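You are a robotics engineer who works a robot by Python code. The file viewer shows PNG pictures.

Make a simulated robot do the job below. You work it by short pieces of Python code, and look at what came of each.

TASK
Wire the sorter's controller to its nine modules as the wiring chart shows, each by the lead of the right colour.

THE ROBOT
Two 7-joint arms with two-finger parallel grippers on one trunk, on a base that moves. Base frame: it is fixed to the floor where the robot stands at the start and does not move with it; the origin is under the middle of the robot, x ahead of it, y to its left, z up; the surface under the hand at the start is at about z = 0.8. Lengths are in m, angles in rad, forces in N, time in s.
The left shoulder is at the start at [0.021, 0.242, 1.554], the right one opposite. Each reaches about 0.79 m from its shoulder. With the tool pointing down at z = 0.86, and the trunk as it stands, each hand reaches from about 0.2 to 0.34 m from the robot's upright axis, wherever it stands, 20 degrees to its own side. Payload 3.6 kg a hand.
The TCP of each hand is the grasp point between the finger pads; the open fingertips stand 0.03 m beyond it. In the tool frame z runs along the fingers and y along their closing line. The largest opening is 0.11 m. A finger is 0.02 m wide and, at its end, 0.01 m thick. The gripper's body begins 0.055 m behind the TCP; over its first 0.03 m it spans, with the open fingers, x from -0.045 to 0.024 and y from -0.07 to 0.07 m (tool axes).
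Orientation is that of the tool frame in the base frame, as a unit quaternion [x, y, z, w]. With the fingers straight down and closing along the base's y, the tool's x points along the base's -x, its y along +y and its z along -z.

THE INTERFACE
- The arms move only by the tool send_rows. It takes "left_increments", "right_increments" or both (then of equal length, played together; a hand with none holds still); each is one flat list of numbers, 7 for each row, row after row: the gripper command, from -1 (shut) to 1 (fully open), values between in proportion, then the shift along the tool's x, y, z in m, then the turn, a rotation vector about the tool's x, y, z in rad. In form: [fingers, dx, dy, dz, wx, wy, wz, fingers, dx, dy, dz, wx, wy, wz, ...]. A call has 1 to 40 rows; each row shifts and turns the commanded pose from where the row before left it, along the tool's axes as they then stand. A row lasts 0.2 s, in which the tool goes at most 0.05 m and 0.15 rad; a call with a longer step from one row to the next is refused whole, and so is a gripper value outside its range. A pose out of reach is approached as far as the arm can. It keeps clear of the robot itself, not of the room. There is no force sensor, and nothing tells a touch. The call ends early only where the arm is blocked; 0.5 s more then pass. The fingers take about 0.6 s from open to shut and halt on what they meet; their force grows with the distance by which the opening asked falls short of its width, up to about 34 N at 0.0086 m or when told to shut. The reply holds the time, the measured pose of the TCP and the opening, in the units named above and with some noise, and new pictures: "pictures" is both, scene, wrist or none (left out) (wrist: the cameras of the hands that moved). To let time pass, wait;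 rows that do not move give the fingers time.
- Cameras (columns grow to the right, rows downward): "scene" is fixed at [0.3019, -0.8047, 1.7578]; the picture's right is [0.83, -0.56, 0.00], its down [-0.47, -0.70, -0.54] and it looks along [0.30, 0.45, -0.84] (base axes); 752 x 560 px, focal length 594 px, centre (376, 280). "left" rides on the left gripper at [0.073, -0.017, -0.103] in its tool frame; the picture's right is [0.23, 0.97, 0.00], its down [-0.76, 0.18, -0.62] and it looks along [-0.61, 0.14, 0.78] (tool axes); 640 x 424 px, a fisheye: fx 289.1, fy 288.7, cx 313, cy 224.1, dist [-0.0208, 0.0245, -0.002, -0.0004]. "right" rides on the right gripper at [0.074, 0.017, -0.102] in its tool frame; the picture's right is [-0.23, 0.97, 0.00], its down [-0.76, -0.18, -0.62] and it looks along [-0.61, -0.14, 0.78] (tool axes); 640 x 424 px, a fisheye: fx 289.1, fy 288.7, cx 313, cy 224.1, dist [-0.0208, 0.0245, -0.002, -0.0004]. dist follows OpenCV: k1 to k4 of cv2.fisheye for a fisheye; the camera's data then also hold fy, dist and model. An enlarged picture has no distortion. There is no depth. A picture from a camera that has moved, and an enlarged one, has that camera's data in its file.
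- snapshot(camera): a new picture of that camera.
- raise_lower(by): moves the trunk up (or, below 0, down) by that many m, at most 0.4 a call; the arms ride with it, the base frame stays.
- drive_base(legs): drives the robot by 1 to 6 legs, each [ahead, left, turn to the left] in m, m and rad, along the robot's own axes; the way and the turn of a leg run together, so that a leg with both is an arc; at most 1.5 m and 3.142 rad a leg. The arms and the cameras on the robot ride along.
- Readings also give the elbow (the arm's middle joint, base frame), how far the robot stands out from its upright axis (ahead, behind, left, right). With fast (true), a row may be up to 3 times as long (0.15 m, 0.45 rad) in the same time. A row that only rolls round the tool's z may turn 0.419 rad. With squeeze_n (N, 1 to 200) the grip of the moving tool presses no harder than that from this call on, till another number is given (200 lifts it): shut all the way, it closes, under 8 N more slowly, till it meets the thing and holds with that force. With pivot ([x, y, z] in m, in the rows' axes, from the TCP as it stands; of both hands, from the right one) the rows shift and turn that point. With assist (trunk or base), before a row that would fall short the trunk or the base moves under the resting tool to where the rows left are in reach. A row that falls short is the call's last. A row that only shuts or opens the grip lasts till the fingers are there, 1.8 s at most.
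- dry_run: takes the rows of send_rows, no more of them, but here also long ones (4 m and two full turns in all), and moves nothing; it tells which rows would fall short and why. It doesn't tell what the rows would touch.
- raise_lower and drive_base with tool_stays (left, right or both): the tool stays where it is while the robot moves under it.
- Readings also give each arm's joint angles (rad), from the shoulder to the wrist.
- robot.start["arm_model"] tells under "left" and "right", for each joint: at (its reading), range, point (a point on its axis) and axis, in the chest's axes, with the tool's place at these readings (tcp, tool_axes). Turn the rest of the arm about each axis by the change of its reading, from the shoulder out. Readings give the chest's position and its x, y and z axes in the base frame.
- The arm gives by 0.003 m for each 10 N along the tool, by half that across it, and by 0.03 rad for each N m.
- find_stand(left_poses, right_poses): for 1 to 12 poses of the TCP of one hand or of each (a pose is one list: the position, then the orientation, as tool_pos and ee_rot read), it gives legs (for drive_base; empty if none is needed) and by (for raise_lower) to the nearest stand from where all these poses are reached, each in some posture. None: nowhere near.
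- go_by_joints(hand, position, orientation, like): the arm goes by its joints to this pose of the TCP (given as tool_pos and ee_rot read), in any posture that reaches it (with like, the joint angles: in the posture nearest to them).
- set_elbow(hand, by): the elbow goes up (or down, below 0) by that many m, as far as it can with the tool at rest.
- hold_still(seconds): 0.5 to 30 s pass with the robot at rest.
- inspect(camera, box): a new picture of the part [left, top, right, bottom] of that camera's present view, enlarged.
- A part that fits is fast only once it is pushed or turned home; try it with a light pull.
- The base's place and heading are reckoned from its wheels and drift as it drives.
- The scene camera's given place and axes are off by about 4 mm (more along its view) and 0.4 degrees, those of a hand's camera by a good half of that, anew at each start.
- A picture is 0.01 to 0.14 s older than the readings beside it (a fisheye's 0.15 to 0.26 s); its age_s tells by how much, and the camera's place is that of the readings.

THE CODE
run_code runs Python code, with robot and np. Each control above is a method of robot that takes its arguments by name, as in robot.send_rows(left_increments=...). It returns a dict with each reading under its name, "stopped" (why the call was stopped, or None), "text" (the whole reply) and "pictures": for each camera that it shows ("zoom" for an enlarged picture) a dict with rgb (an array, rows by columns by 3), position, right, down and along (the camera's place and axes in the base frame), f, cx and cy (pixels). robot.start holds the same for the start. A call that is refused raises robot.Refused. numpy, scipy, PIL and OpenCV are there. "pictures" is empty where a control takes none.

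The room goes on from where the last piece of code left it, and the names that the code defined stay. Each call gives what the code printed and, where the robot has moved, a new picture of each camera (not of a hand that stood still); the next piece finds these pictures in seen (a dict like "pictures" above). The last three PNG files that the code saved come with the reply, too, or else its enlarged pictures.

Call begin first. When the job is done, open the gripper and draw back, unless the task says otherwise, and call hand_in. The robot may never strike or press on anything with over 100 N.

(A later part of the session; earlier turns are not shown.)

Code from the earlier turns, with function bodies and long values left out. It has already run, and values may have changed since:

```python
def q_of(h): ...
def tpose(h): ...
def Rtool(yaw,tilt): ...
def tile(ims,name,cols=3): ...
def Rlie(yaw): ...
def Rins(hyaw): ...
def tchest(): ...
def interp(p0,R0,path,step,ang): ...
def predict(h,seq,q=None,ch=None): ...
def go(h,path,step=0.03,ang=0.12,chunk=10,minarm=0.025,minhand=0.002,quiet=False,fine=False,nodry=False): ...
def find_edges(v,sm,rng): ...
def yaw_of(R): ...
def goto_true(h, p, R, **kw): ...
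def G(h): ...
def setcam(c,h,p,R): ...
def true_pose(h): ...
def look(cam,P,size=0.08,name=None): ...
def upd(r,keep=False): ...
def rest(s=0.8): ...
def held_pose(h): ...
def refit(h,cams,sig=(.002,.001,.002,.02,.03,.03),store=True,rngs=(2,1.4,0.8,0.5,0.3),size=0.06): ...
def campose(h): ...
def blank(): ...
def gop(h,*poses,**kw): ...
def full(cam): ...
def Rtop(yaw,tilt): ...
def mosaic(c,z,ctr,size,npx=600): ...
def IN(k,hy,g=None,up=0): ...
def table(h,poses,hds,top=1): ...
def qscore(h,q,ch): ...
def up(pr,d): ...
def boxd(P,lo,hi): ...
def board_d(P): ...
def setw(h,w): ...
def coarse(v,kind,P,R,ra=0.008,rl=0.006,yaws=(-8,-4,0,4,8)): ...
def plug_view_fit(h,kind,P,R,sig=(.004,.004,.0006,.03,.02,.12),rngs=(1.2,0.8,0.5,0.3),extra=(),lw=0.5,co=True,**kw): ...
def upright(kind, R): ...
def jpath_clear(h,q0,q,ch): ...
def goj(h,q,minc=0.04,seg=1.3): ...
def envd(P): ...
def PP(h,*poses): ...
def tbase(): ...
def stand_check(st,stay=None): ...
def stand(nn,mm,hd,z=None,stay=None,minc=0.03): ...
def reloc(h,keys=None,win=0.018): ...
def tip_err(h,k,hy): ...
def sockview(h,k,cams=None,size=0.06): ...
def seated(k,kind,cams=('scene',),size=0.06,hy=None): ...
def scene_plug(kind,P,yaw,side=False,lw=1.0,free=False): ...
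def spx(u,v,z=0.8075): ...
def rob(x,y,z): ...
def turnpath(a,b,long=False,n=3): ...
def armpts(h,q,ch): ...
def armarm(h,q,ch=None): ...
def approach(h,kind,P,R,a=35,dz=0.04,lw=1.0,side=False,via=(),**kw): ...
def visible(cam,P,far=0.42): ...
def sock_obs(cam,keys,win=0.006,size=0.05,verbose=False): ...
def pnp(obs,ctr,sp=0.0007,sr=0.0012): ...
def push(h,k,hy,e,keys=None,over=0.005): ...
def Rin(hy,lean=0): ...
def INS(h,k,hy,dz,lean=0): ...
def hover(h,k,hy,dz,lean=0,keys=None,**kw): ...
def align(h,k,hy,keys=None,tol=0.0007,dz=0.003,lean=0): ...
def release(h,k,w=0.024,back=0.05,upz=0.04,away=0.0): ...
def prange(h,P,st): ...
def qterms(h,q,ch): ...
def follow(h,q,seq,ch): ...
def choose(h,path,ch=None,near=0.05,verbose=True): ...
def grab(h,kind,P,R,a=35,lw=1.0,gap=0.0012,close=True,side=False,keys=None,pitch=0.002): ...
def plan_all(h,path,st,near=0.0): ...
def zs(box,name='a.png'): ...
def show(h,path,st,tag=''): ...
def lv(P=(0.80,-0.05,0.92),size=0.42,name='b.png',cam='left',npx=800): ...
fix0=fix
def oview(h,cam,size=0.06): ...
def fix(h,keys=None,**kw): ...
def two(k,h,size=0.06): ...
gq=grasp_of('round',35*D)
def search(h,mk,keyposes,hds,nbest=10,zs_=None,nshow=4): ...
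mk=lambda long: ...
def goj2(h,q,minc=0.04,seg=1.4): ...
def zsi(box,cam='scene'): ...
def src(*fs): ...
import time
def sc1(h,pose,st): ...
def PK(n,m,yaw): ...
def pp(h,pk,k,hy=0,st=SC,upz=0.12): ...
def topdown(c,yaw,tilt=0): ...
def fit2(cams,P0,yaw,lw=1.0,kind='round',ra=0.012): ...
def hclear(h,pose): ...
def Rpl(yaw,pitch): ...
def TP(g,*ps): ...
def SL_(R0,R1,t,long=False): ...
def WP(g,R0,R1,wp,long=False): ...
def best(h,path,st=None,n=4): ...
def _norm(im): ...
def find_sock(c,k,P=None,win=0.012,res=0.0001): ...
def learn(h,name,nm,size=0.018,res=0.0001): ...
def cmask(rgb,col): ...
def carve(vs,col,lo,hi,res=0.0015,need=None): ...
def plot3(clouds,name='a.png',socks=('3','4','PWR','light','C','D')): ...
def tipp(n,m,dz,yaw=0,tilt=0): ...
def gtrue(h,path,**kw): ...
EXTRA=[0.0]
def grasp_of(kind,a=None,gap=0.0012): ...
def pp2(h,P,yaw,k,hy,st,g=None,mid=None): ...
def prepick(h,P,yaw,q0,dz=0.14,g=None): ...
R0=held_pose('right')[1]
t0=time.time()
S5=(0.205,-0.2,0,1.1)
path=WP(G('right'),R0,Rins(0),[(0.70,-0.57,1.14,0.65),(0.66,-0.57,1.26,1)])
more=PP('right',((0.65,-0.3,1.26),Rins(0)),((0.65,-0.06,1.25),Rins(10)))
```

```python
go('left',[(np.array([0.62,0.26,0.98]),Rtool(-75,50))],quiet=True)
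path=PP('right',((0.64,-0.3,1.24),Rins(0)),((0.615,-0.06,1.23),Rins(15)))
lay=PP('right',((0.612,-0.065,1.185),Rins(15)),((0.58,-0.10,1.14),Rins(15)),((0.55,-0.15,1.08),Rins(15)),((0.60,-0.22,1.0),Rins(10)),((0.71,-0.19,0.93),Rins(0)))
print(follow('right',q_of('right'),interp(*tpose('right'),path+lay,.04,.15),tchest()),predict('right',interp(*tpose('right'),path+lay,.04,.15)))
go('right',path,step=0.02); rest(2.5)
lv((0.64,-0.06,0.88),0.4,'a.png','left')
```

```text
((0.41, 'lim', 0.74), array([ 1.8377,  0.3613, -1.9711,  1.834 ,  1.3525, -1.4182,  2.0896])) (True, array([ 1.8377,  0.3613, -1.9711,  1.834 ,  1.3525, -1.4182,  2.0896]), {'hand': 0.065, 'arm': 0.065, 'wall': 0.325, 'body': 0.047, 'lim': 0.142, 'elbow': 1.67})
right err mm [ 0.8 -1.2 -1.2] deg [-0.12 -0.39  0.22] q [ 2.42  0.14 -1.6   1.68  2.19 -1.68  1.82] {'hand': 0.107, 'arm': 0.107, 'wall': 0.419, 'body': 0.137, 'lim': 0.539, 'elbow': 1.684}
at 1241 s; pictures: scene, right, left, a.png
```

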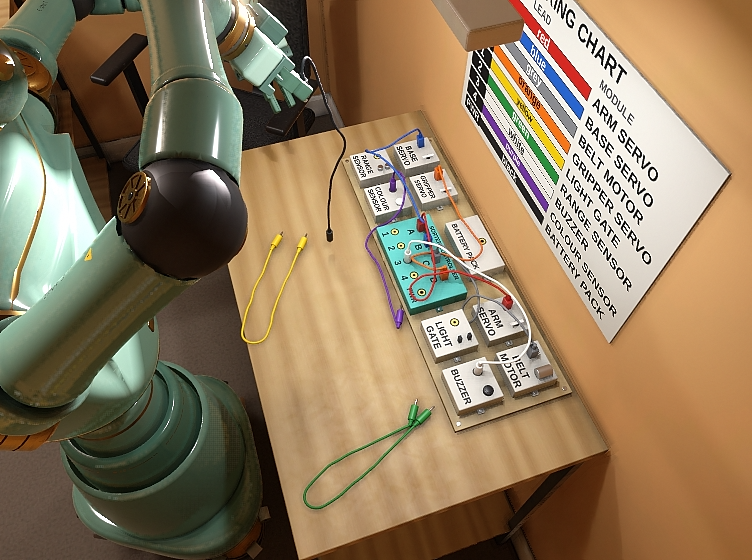

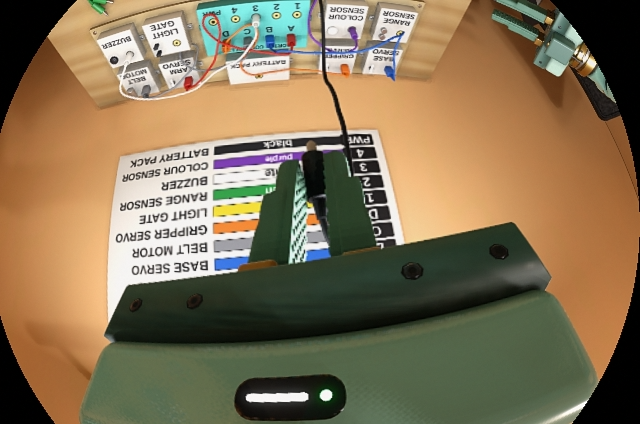

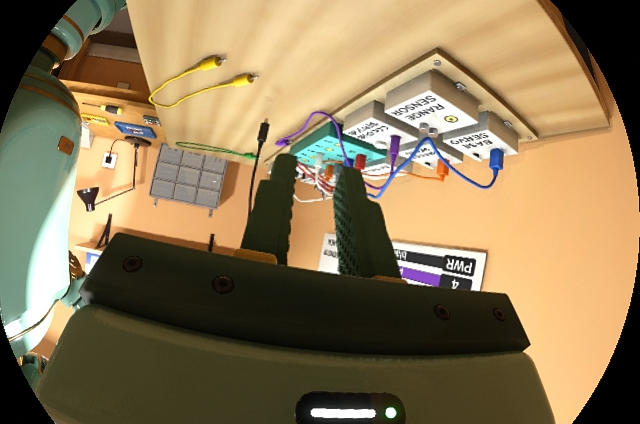

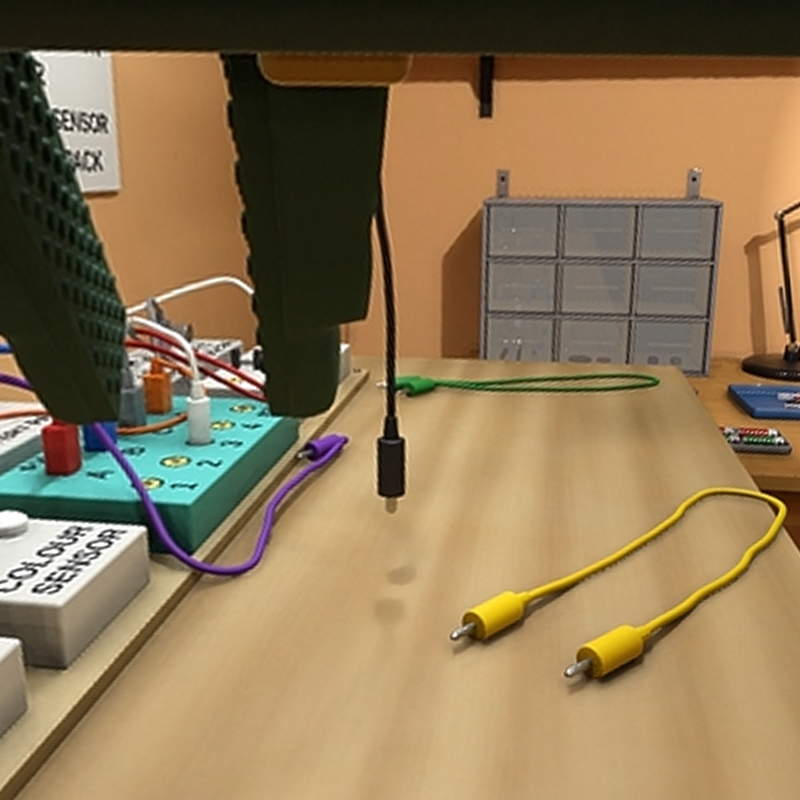

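```python
go('right',PP('right',((0.63,-0.085,1.215),Rins(15))),step=0.01,quiet=True); rest(1.5)
lay=PP('right',((0.625,-0.092,1.19),Rins(15)),((0.595,-0.13,1.15),Rins(20)),((0.585,-0.18,1.09),Rins(25)),((0.63,-0.23,1.01),Rins(15)),((0.72,-0.19,0.93),Rins(0)))
print(follow('right',q_of('right'),interp(*tpose('right'),lay,.04,.15),tchest()),predict('right',interp(*tpose('right'),lay,.04,.15)))
go('right',lay[:3],step=0.012,quiet=True); rest(1); lv((0.64,-0.06,0.85),0.3,'a.png','left')
go('right',lay[3:],step=0.015); rest(1); lv((0.66,-0.10,0.85),0.35,'b.png','left')
```

```text
((0.57, 'lim', 0.33), array([ 1.7609,  0.3745, -1.889 ,  1.7864,  1.3397, -1.4628,  2.0315])) (True, array([ 1.7609,  0.3745, -1.889 ,  1.7864,  1.3397, -1.4628,  2.0315]), {'hand': 0.118, 'arm': 0.118, 'wall': 0.315, 'body': 0.096, 'lim': 0.2, 'elbow': 1.786})
right err mm [-2.4  0.8 -0.2] deg [ 0.08 -0.21  0.13] q [ 1.76  0.38 -1.89  1.8   1.33 -1.47  2.04] {'hand': 0.165, 'arm': 0.243, 'wall': 0.319, 'body': 0.196, 'lim': 0.679, 'elbow': 1.798}
at 1256 s; pictures: scene, right, a.png, b.png
```

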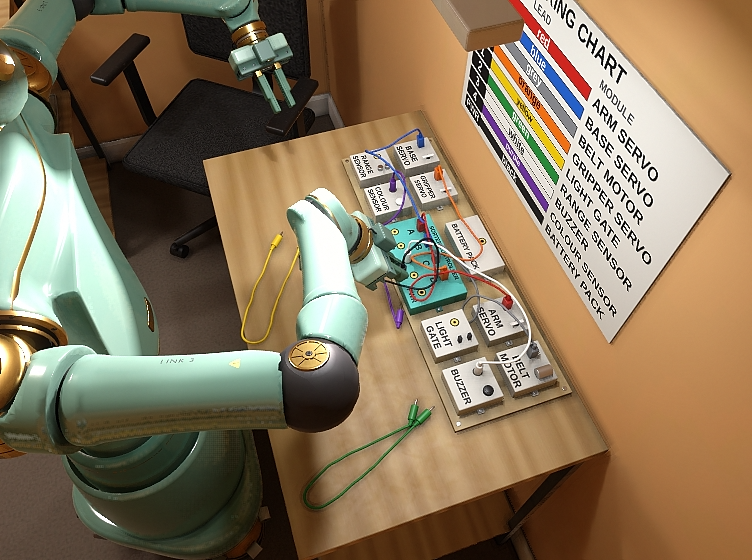

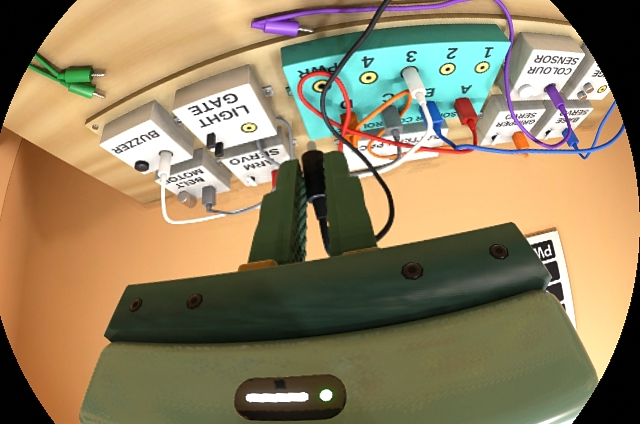

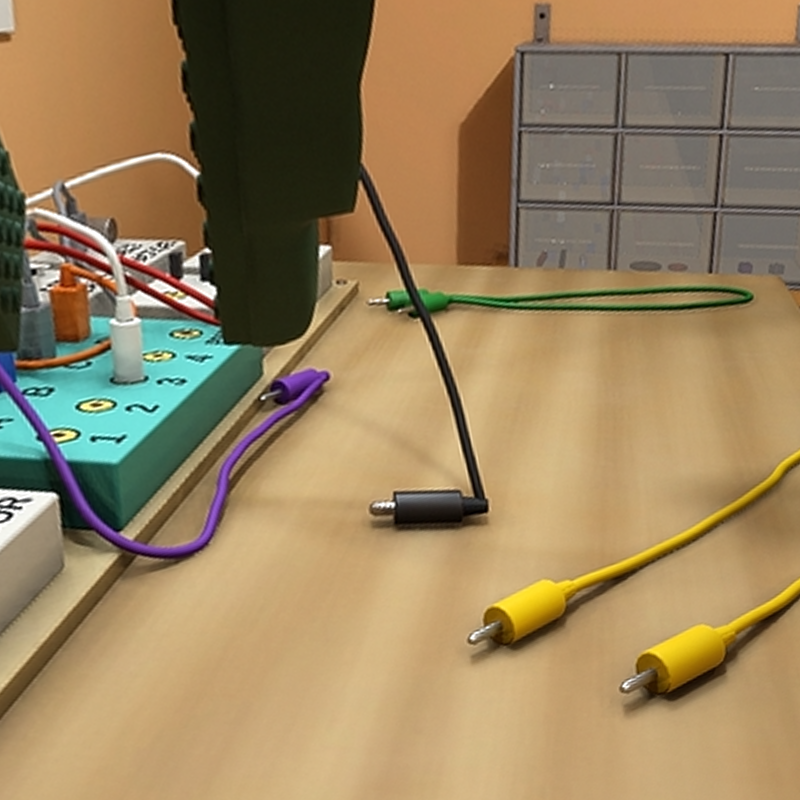

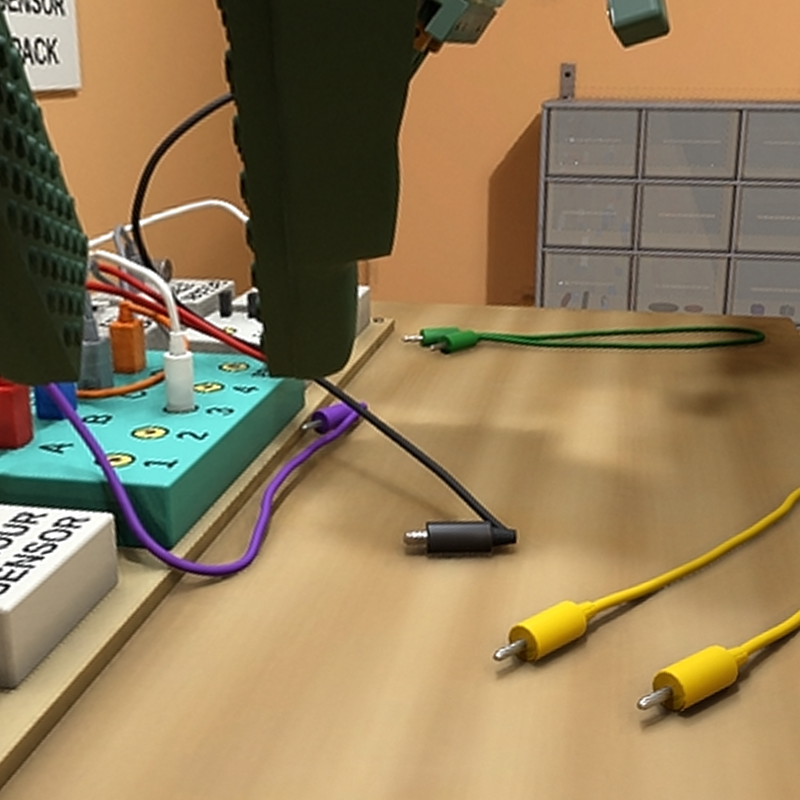

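```python
go('left',[(np.array([0.70,0.12,0.97]),Rtool(-78,62))],quiet=True)
gop('right',((0.745,-0.20,0.91),Rins(0)),((0.764,-0.185,0.885),Rins(0)),step=0.012); rest(1)
fix('right',['4','2','1','light','ga','ht']); fix0('left',['1','2','4'],win=0.01)
lv((0.765,-0.17,0.865),0.16,'a.png','left'); lv((0.775,-0.17,0.86),0.14,'b.png','right'); zs([350,220,490,325],'c.png')
```

```text
right err mm [ 1.7 -1.2  0.2] deg [-0.29  0.11  0.02] q [ 1.64  0.3  -1.88  1.53  1.25 -1.33  1.87] {'hand': 0.101, 'arm': 0.197, 'wall': 0.271, 'body': 0.184, 'lim': 0.686, 'elbow': 1.532}
fix right ['4', '2', '1', 'light', 'ga', 'ht'] [-0.7  0.6 -0.5  1.1 -0.7 -1.1] res 0.13
fix left ['2'] [ 1.   0.4 -0.2  0.2 -0.3  0.5] res 0.01
at 1261 s; pictures: scene, right, left, a.png, b.png, c.png
```

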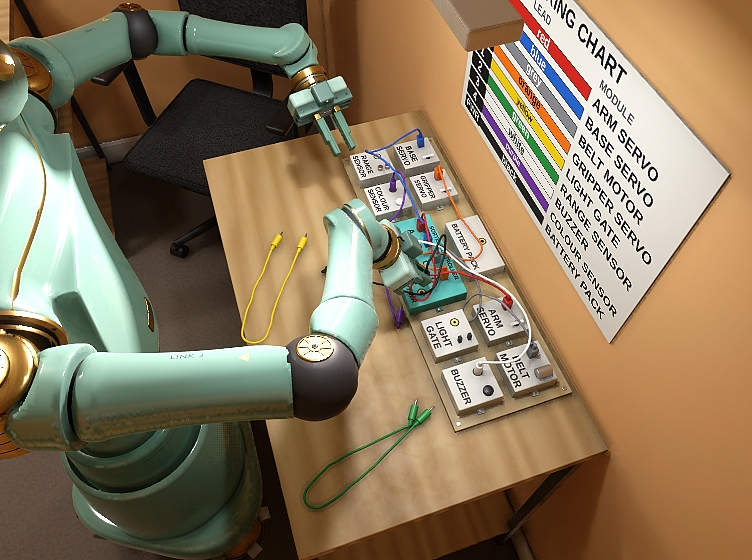

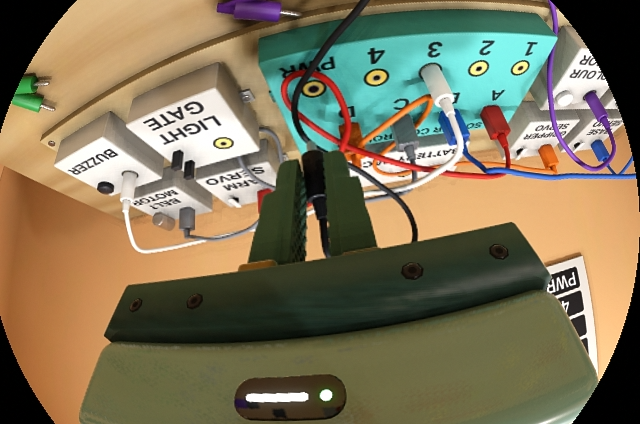

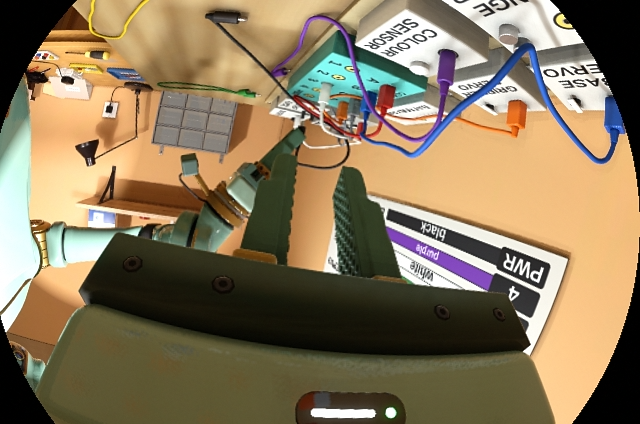

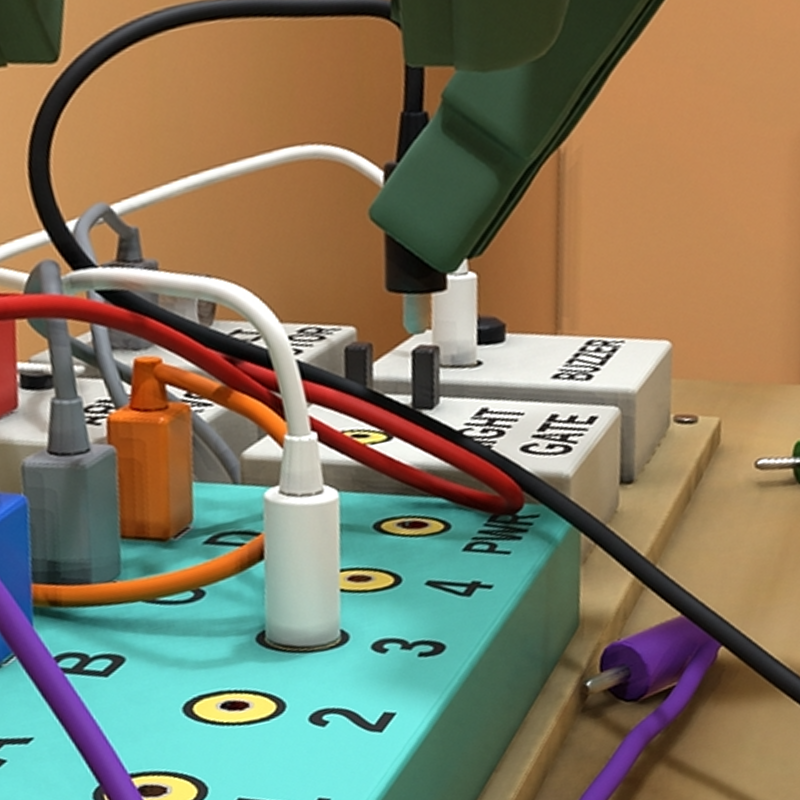

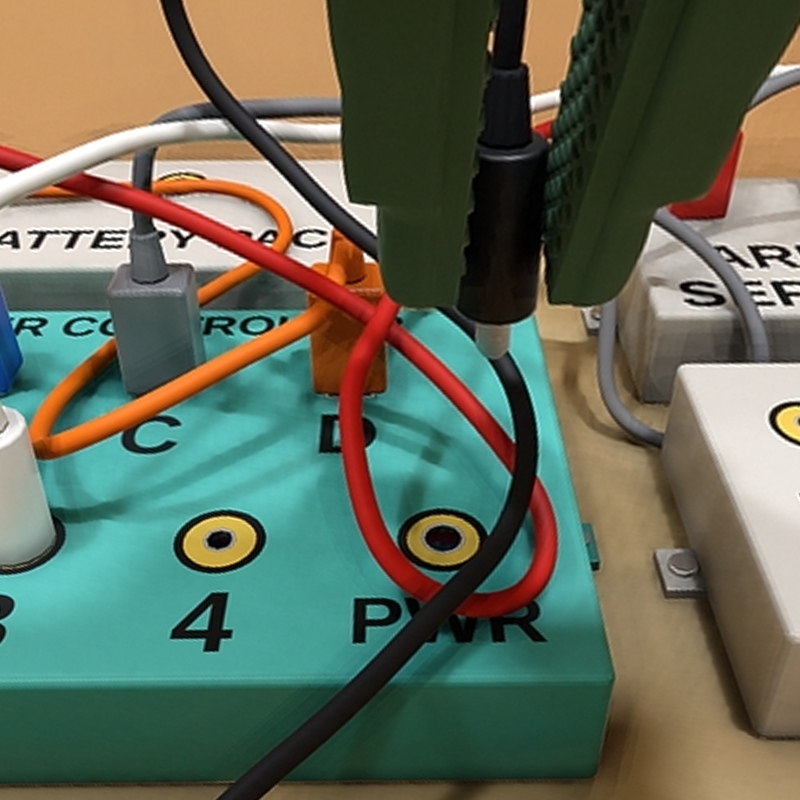

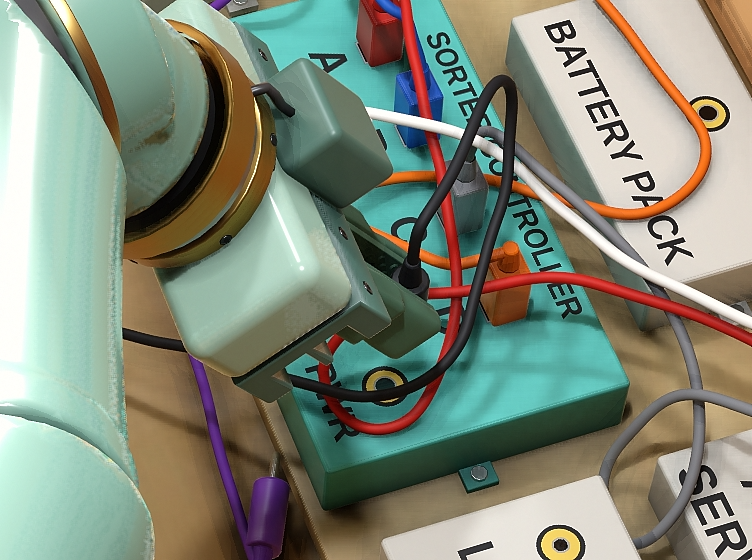

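```python
gop('right',((0.75,-0.20,0.93),Rins(0)),((0.62,-0.26,1.0),Rins(15)),step=0.015); rest(1.5)
go('left',[(np.array([0.66,0.10,0.97]),Rtool(-70,30))],quiet=True); rest(); fix('left',['1','2','4','c1','c2'])
lv((0.63,-0.04,0.81),0.2,'a.png','left')
```

```text
right err mm [ 0.3  0.8 -0.2] deg [ 0.05 -0.08 -0.19] q [ 1.92  0.81 -1.84  2.34  1.42 -1.48  1.83] {'hand': 0.261, 'arm': 0.258, 'wall': 0.412, 'body': 0.154, 'lim': 0.171, 'elbow': 2.342}
fix left ['2', '4', 'c1', 'c2'] [ 1.2  1.4 -0.1  1.5 -0.4 -0.6] res 0.02
at 1269 s; pictures: scene, right, left, a.png
```

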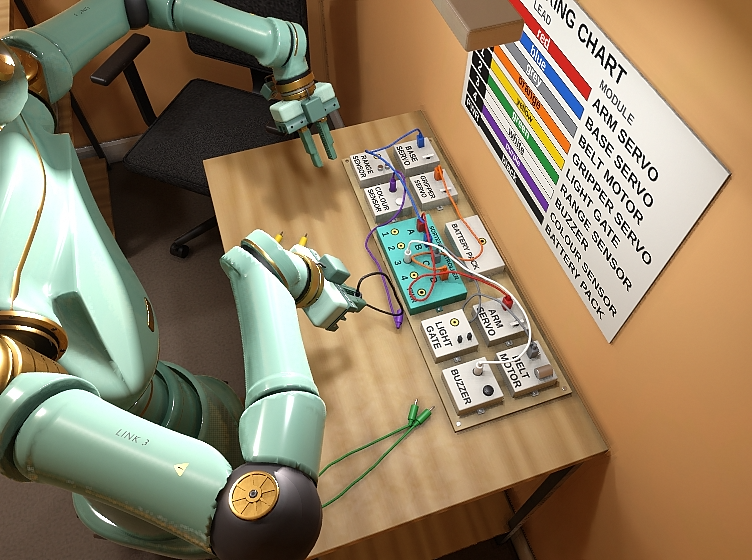

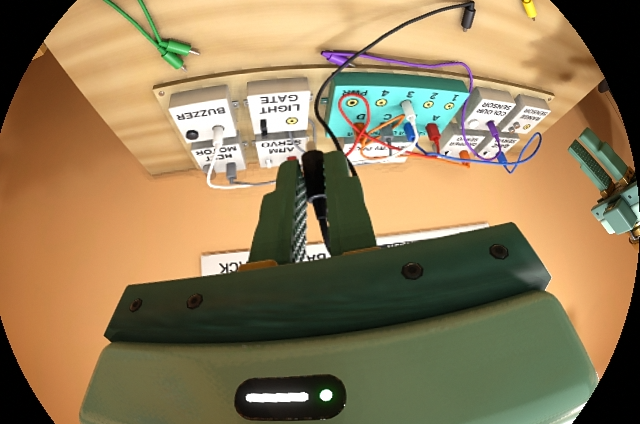

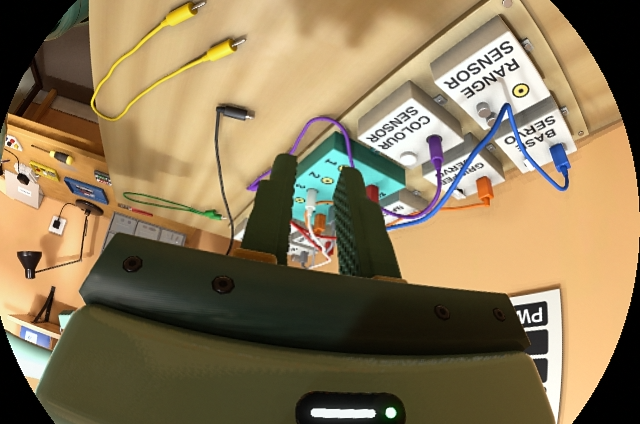

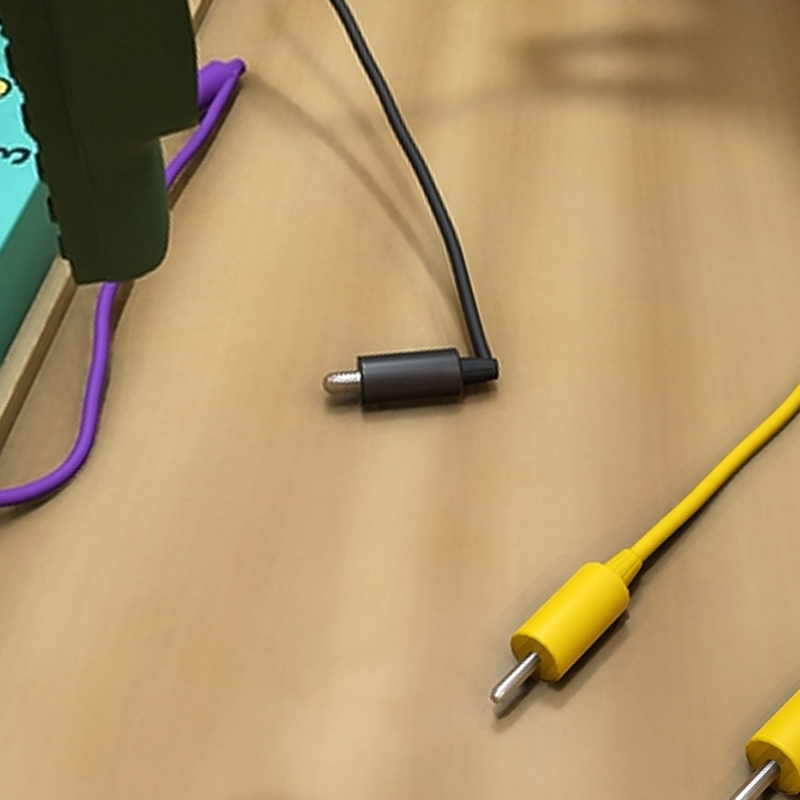

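```python
Pk,Rk,ims=fit2(('left',),[0.642,-0.035],15)
tile(ims,'a.png')
yk=yaw_of(Rk)
wp=[(Pk[0],Pk[1],0.8064,0),(Pk[0],Pk[1],0.88,0),(0.69,0.02,0.96,0.4),(0.74,0.06,1.0,0.8),(0.78,0.08,1.02,1)]
for long in (False,True): o=best('left',WP(gq,Rlie(yk),Rins(-55),wp,long))
```

```text
plug [ 0.6412 -0.0478  0.8063] yaw 11.2 pitch -1.3 res 0.025
   (1.25, 'arm', 0.92) [ 1.09  0.34 -1.8   1.83  0.65 -2.05 -0.54] [ 1.18  0.58 -0.59  1.4   1.83 -1.85  0.14]
   (1.25, 'arm', 0.92) [ 1.19  0.31 -1.92  1.83  0.73 -2.05 -0.43] [ 1.3   0.69 -0.85  1.4   1.91 -1.65  0.08]
   (1.25, 'arm', 0.92) [ 1.28  0.27 -2.03  1.83  0.81 -2.04 -0.33] [ 1.42  0.76 -1.07  1.4   1.97 -1.49  0.03]
   (1.22, 'lim', 0.0) [ 1.37  0.22 -2.14  1.83  0.88 -2.01 -0.24] [ 1.54  0.79 -1.27  1.4   2.04 -1.37 -0.02]
   (0.6, 'sing', 0.62) [ 0.87  0.36 -1.56  1.83  2.27  2.01  1.03] [ 2.01  0.77 -2.04  1.4   2.39 -0.95 -0.29]
   (0.6, 'sing', 0.62) [ 0.98  0.36 -1.68  1.83  2.33  2.04  1.12] [ 1.87  0.8  -1.8   1.4   2.25 -1.07 -0.18]
   (0.48, 'lim', 0.67) [ 0.77  0.35 -1.44  1.83  2.21  1.97  0.95] [ 2.12  0.72 -2.23  1.4   2.54 -0.86 -0.41]
   (0.24, 'lim', 0.57) [ 1.09  0.34 -1.8   1.83  2.41  2.05  1.22] [ 1.72  0.81 -1.57  1.4   2.15 -1.2  -0.1 ]
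at 1269 s; pictures: a.png
```

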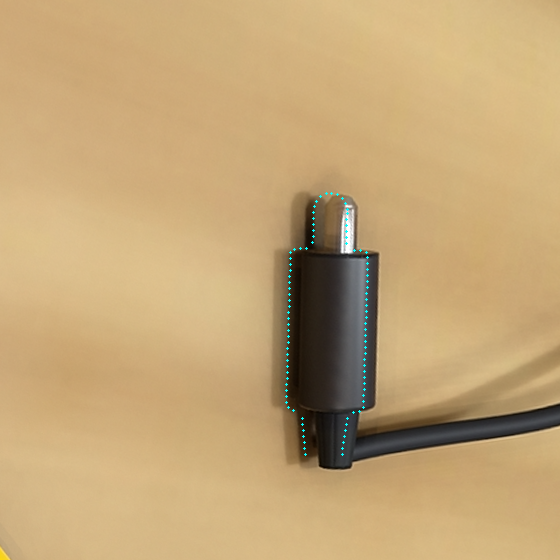

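```python
setw('left',0.026)
prepick('left',(0.6415,-0.050),11,[1.19,0.31,-1.92,1.83,0.73,-2.05,-0.43],dz=0.10)
EXTRA[0]=0.002
Pk,Rk,ims=approach('left','round',np.array([0.6415,-0.050,0.8064]),Rlie(11),lw=1.0)
print(armarm('left',q_of('left')))
tile(ims,'a.png')
```

```text
Traceback (most recent call last):
  File "code288", line 2, in <module>
    prepick('left',(0.6415,-0.050),11,[1.19,0.31,-1.92,1.83,0.73,-2.05,-0.43],dz=0.10)
    ~~~~~~~^^^^^^^^^^^^^^^^^^^^^^^^^^^^^^^^^^^^^^^^^^^^^^^^^^^^^^^^^^^^^^^^^^^^^^^^^^^
  File "code267", line 2, in prepick
    pk=tool_for(np.array([P[0],P[1],0.8064]),Rlie(yaw),g or grasp_of('round',35*D)); q,ok=ik(h,*up(pk,dz),np.array(q0,float),tchest()); assert ok; goj2(h,q)
                                                                                                                                                   ~~~~^^^^^
  File "code204", line 7, in goj2
    if min(m['hand'],m['arm'],m['wall'],m['tip'],aa)<minc: raise RuntimeError('joint path clearance %s %.3f at %s'%(fmt(m),aa,np.round(q0,2)))
                                                           ^^^^^^^^^^^^^^^^^^^^^^^^^^^^^^^^^^^^^^^^^^^^^^^^^^^^^^^^^^^^^^^^^^^^^^^^^^^^^^^^^^^
RuntimeError: joint path clearance {'hand': 0.11, 'arm': 0.178, 'wall': 0.281, 'body': 0.09, 'lim': 0.429, 'elbow': 1.805, 'tip': 0.014} 0.085 at [ 1.45  1.03 -1.44  1.8   2.02 -1.24 -0.17]
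at 1269 s; pictures: scene, left
```

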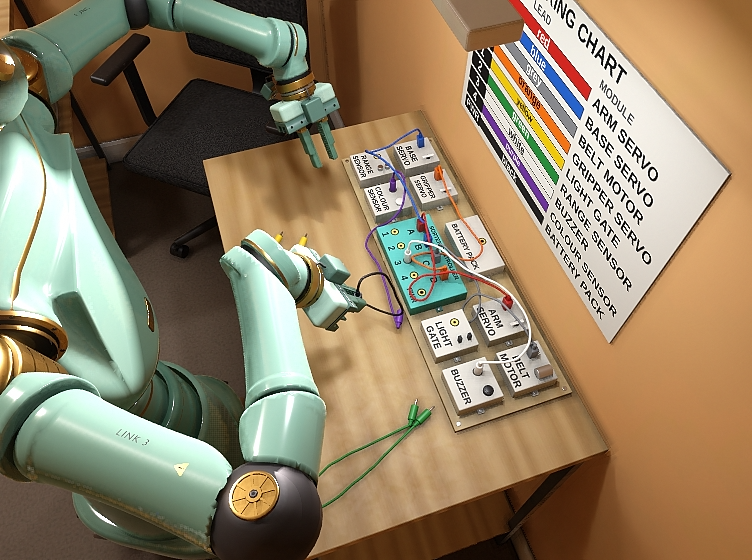

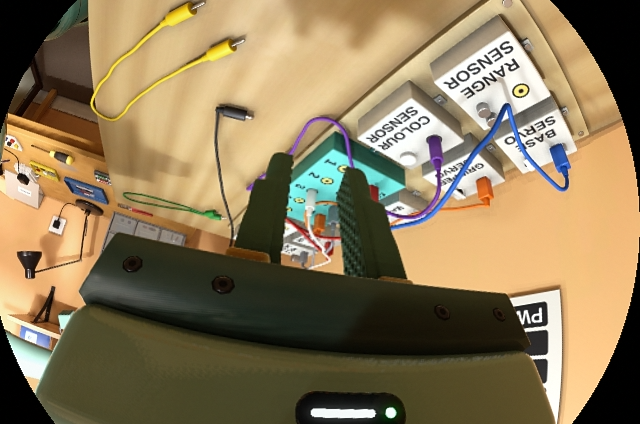

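```python
pk=PK(0.6415,-0.050,11)
path=turnpath(tpose('left'),up(pk,0.12))
print(follow('left',q_of('left'),interp(*tpose('left'),path+[pk],.04,.15),tchest()))
ok,q,m=predict('left',interp(*tpose('left'),path,.04,.15)); print(m,armarm('left',q))
go('left',path)
EXTRA[0]=0.002
Pk,Rk,ims=approach('left','round',np.array([0.6415,-0.050,0.8064]),Rlie(11),lw=1.0)
print(armarm('left',q_of('left')))
tile(ims,'a.png')
```

```text
((1.03, 'lim', 0.94), array([ 1.4173,  0.175 , -2.2037,  1.8424,  0.9276, -2.0087, -0.1686]))
{'hand': 0.143, 'arm': 0.179, 'wall': 0.284, 'body': 0.087, 'lim': 0.389, 'elbow': 1.839} 0.07973355890652586
left err mm [-1.1 -0.4  0.1] deg [-0.06 -0.1   0.05] q [ 1.65  0.25 -2.04  2.12  1.27 -2.22 -0.13] {'hand': 0.143, 'arm': 0.206, 'wall': 0.368, 'body': 0.085, 'lim': 0.389, 'elbow': 2.124}
left err mm [ 0.9 -0.2  0.2] deg [-0.19 -0.02  0.25] q [ 1.49  0.21 -2.15  1.96  1.04 -2.11 -0.14] {'hand': 0.064, 'arm': 0.127, 'wall': 0.376, 'body': 0.095, 'lim': 0.417, 'elbow': 1.96}
fix left ['1', '2', '4', 'light'] [ 1.4  0.5 -0.6  1.3  0.3 -0.3] res 0.04
plug [ 0.6418 -0.0508  0.8061] yaw 13.0 pitch -0.2 roll -0.1 res 0.037
0.10588416297451948
at 1276 s; pictures: scene, left, a.png
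```

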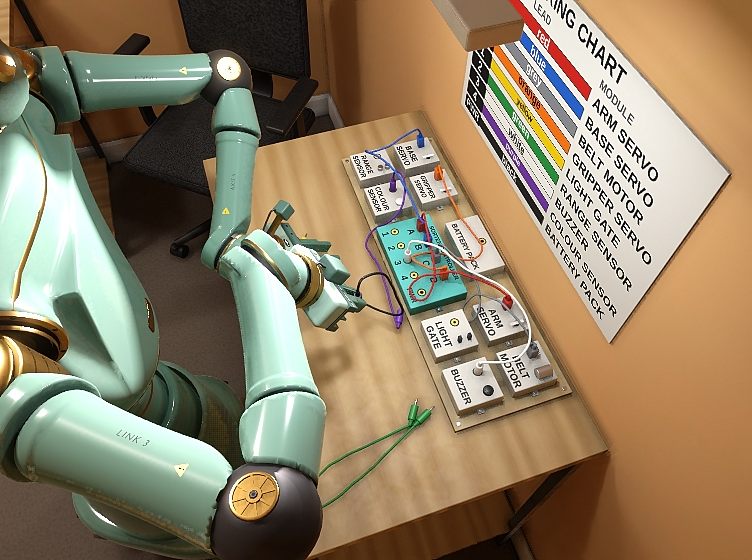

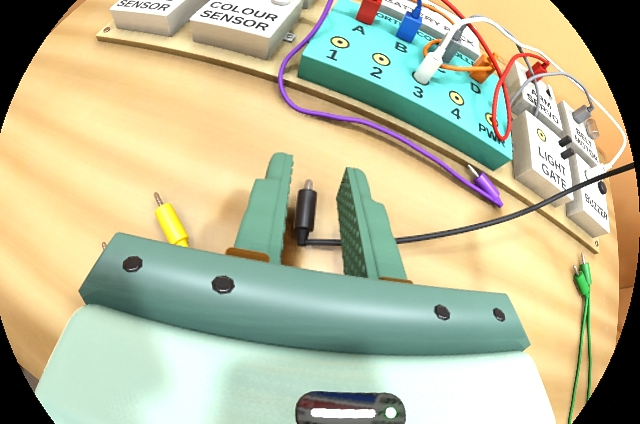

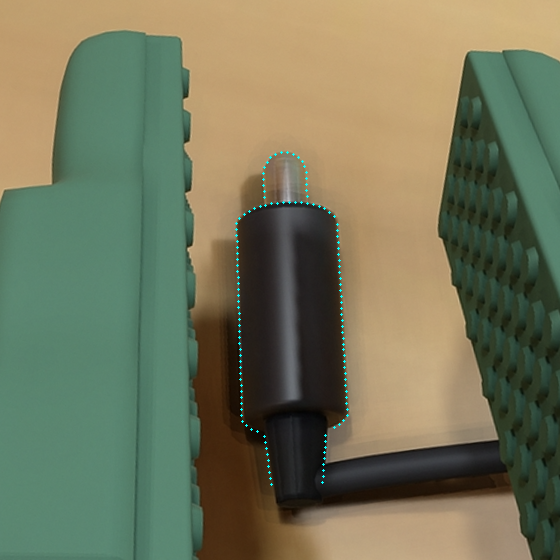

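```python
grab('left','round',Pk,Rk,lw=1.0,gap=0.0009); EXTRA[0]=0
RL0=held_pose('left')[1]
go('left',WP(G('left'),RL0,Rins(-55),[(0.645,-0.045,0.90,0),(0.68,0.0,0.96,0.4)]),step=0.02); print(armarm('left',q_of('left')))
gop('right',((0.74,-0.22,0.98),Rins(0)),step=0.02); print(armarm('left',q_of('left')))
go('left',WP(G('left'),RL0,Rins(-55),[(0.74,0.07,1.0,0.8),(0.77,0.09,1.02,1)]),step=0.02); rest(1)
zs([300,80,540,340],'a.png')
```

```text
fix left ['2', '4', 'light'] [1.  2.2 0.2 0.5 0.  0.5] res 0.01
plug [ 0.6416 -0.0508  0.8065] yaw 13.5 pitch 0.0 roll 0.0 res 0.024
left err mm [-1.2 -2.5 -0.1] deg [-0.28  0.2  -0.35] q [ 1.41  0.15 -2.19  1.83  0.99 -2.06 -0.12] {'hand': 0.023, 'arm': 0.086, 'wall': 0.383, 'body': 0.099, 'lim': 0.376, 'elbow': 1.826}
fix left ['2', '4'] [-0.6  0.6  0.4 -0.1 -0.2  0.1] res 0.02
off target mm [ 1.1  0.5 -0.4]
fix left ['2', '4'] [-0.3  0.7 -0.1 -0.2  0.1  0.3] res 0.01
plug [ 0.6415 -0.0508  0.8066] yaw 13.8 pitch -0.0 roll -0.0 res 0.009
width 0.0115 in tool [ 0.0046 -0.      0.0404] nominal [0.0037 0.     0.0399] axis [0.5769 0.0017 0.8168] nominal [0.5736 0.     0.8192]
left err mm [-0.2  0.9 -0.5] deg [-0.45 -0.32 -0.52] q [ 1.66  0.56 -1.66  2.02  1.52 -1.85 -0.  ] {'hand': 0.209, 'arm': 0.252, 'wall': 0.349, 'body': 0.187, 'lim': 0.497, 'elbow': 2.016}
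0.12889926087811548
right err mm [-0.2  2.2 -0.5] deg [ 0.07 -0.1   0.12] q [ 1.87  0.47 -1.84  1.8   1.47 -1.46  1.9 ] {'hand': 0.202, 'arm': 0.222, 'wall': 0.297, 'body': 0.209, 'lim': 0.71, 'elbow': 1.803}
0.07858751260428105
left err mm [0.8 0.5 0.2] deg [-0.05  0.04  0.47] q [ 1.56  0.86 -1.28  1.49  2.05 -1.36  0.02] {'hand': 0.083, 'arm': 0.083, 'wall': 0.212, 'body': 0.248, 'lim': 0.809, 'elbow': 1.494}
at 1291 s; pictures: scene, right, left, a.png
```

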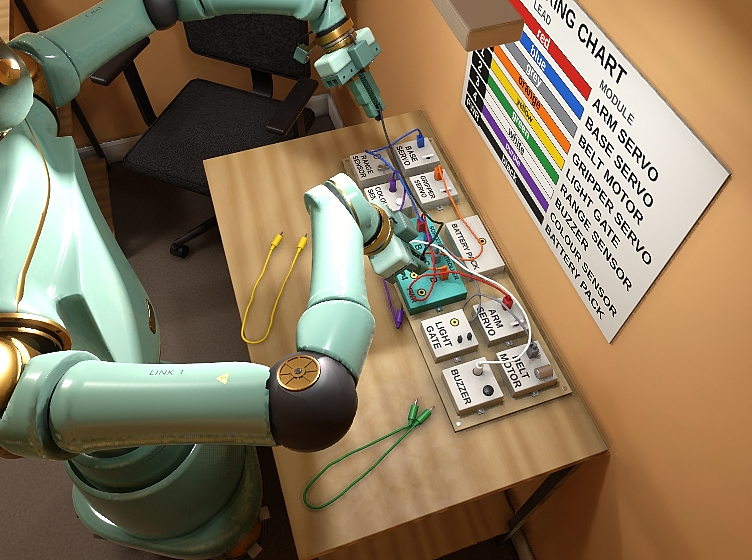

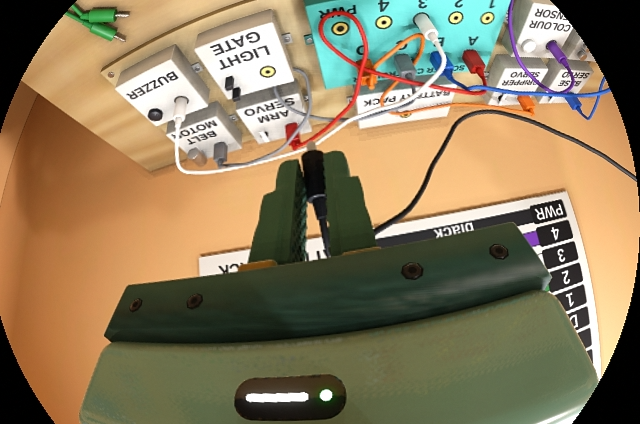

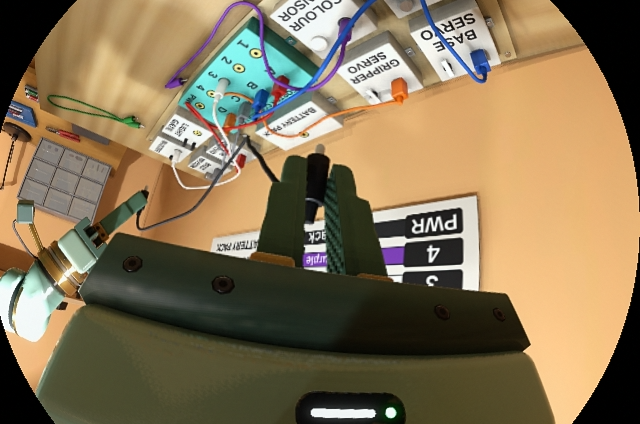

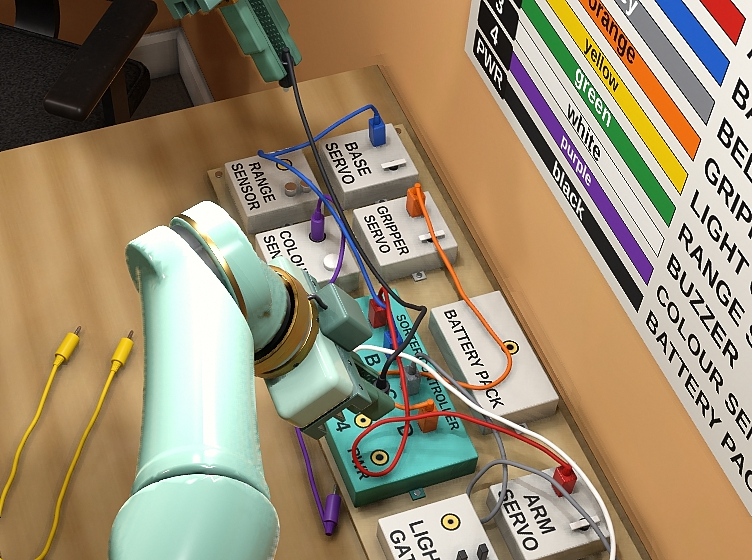

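```python
gop('right',((0.7642,-0.1776,0.92),Rins(0)),((0.7642,-0.1776,0.882),Rins(0)),step=0.015); rest(1)
KP=['4','2','1','light']
fix('right',KP+['PWR']); fix0('left',['1','2','4'],win=0.01)
ims=refit('right',['right'],sig=(0.0007,0.001,0.0007,0.001,0.02,0.03),store=False)
ims+=refit('right',['right','left'],sig=(0.0007,0.001,0.0007,0.001,0.02,0.03),store=False)
tile(ims,'a.png')
lv((0.77,-0.175,0.86),0.1,'b.png','right')
```

```text
right err mm [-1.1 -1.9 -0.6] deg [0.02 0.48 0.  ] q [ 1.65  0.29 -1.88  1.53  1.26 -1.34  1.88] {'hand': 0.097, 'arm': 0.192, 'wall': 0.271, 'body': 0.182, 'lim': 0.687, 'elbow': 1.532}
fix right ['4', '2', '1', 'light'] [ 0.5  2.3  0.7  1.3 -0.1 -0.3] res 0.02
fix left ['2'] [ 0.2  1.7 -1.4  1.4 -0.1  0.1] res 0.01
refit: shift mm [ 0.05  0.08 -0.  ] turn deg [ 0.  -0.2  0.3] res 0.024 in tool [ 0.0049 -0.0005  0.0403]
refit: shift mm [-0.37  0.06  0.63] turn deg [ 0.  -0.4  0.4] res 0.027 in tool [ 0.0052 -0.0005  0.0396]
at 1294 s; pictures: scene, right, a.png, b.png
```

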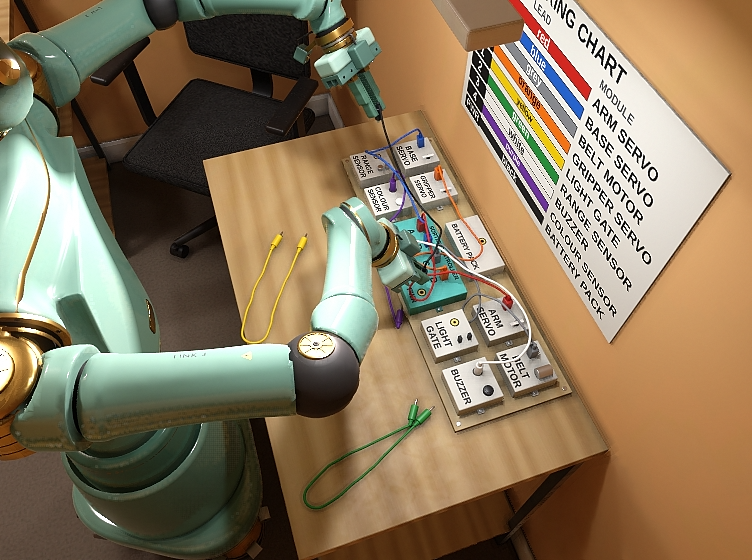

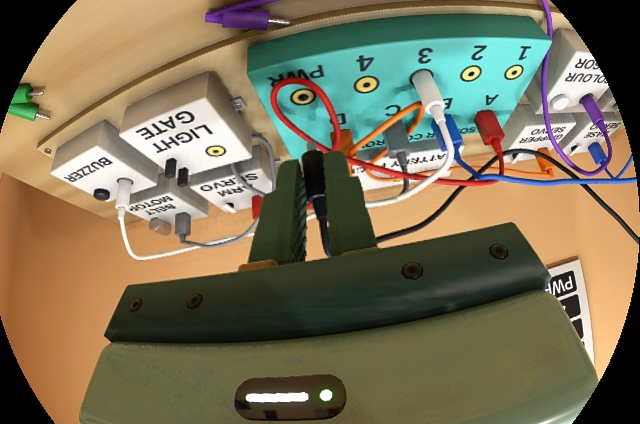

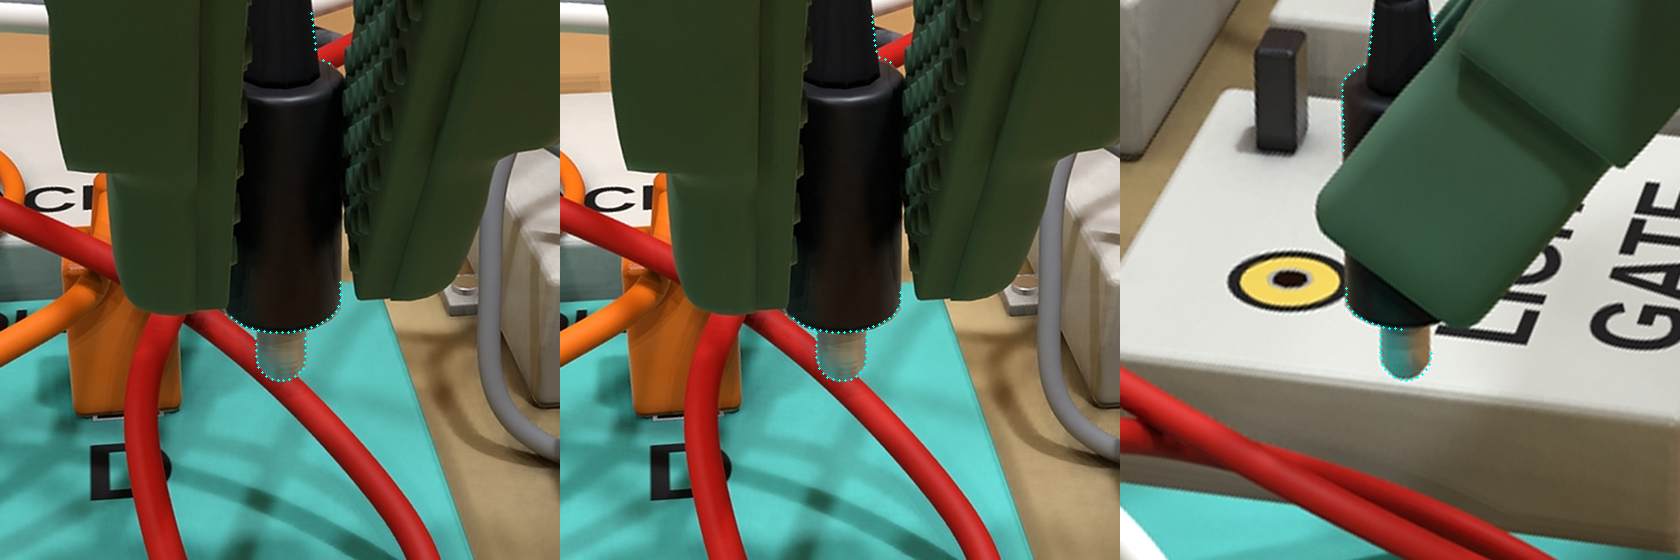

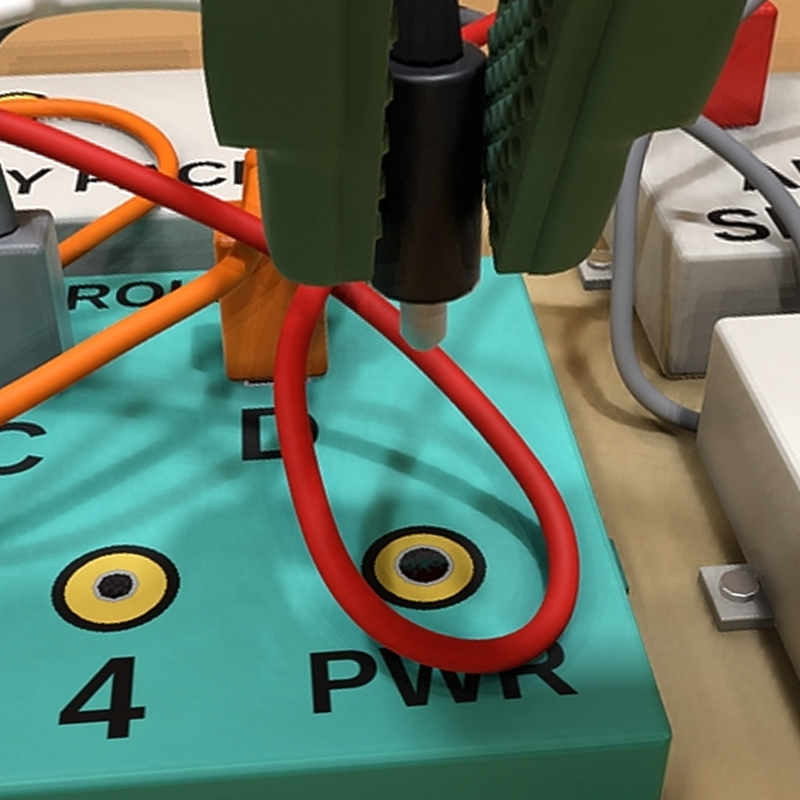

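```python
refit('right',['right','left'],sig=(0.0004,0.001,0.0004,0.001,0.01,0.03),store=True)
goto_true('right',*INS('right','PWR',0,0.008),step=0.006,quiet=True); rest(); fix('right',KP); tip_err('right','PWR',0)
e=align('right','PWR',0,KP,tol=0.0006)
tile(sockview('right','PWR',['right','left','scene'],size=0.06),'a.png')
```

```text
refit: shift mm [-0.32  0.09  0.52] turn deg [ 0.  -0.2  0.4] res 0.037 in tool [ 0.0051 -0.0005  0.0397]
fix right ['4', '2', '1', 'light'] [ 0.5  0.1  0.4  0.3 -0.1 -0.3] res 0.01
tip off socket mm [-0.52 -0.51  7.38] tilt/turn deg [0.1 0.4 0. ]
fix right ['4', '2', '1', 'light'] [ 0.1  1.7 -0.4  0.2 -0.  -1.9] res 0.04
tip off socket mm [-0.37  0.26  2.69] tilt/turn deg [-0.1 -0.1  0. ]
at 1297 s; pictures: scene, right, a.png
```

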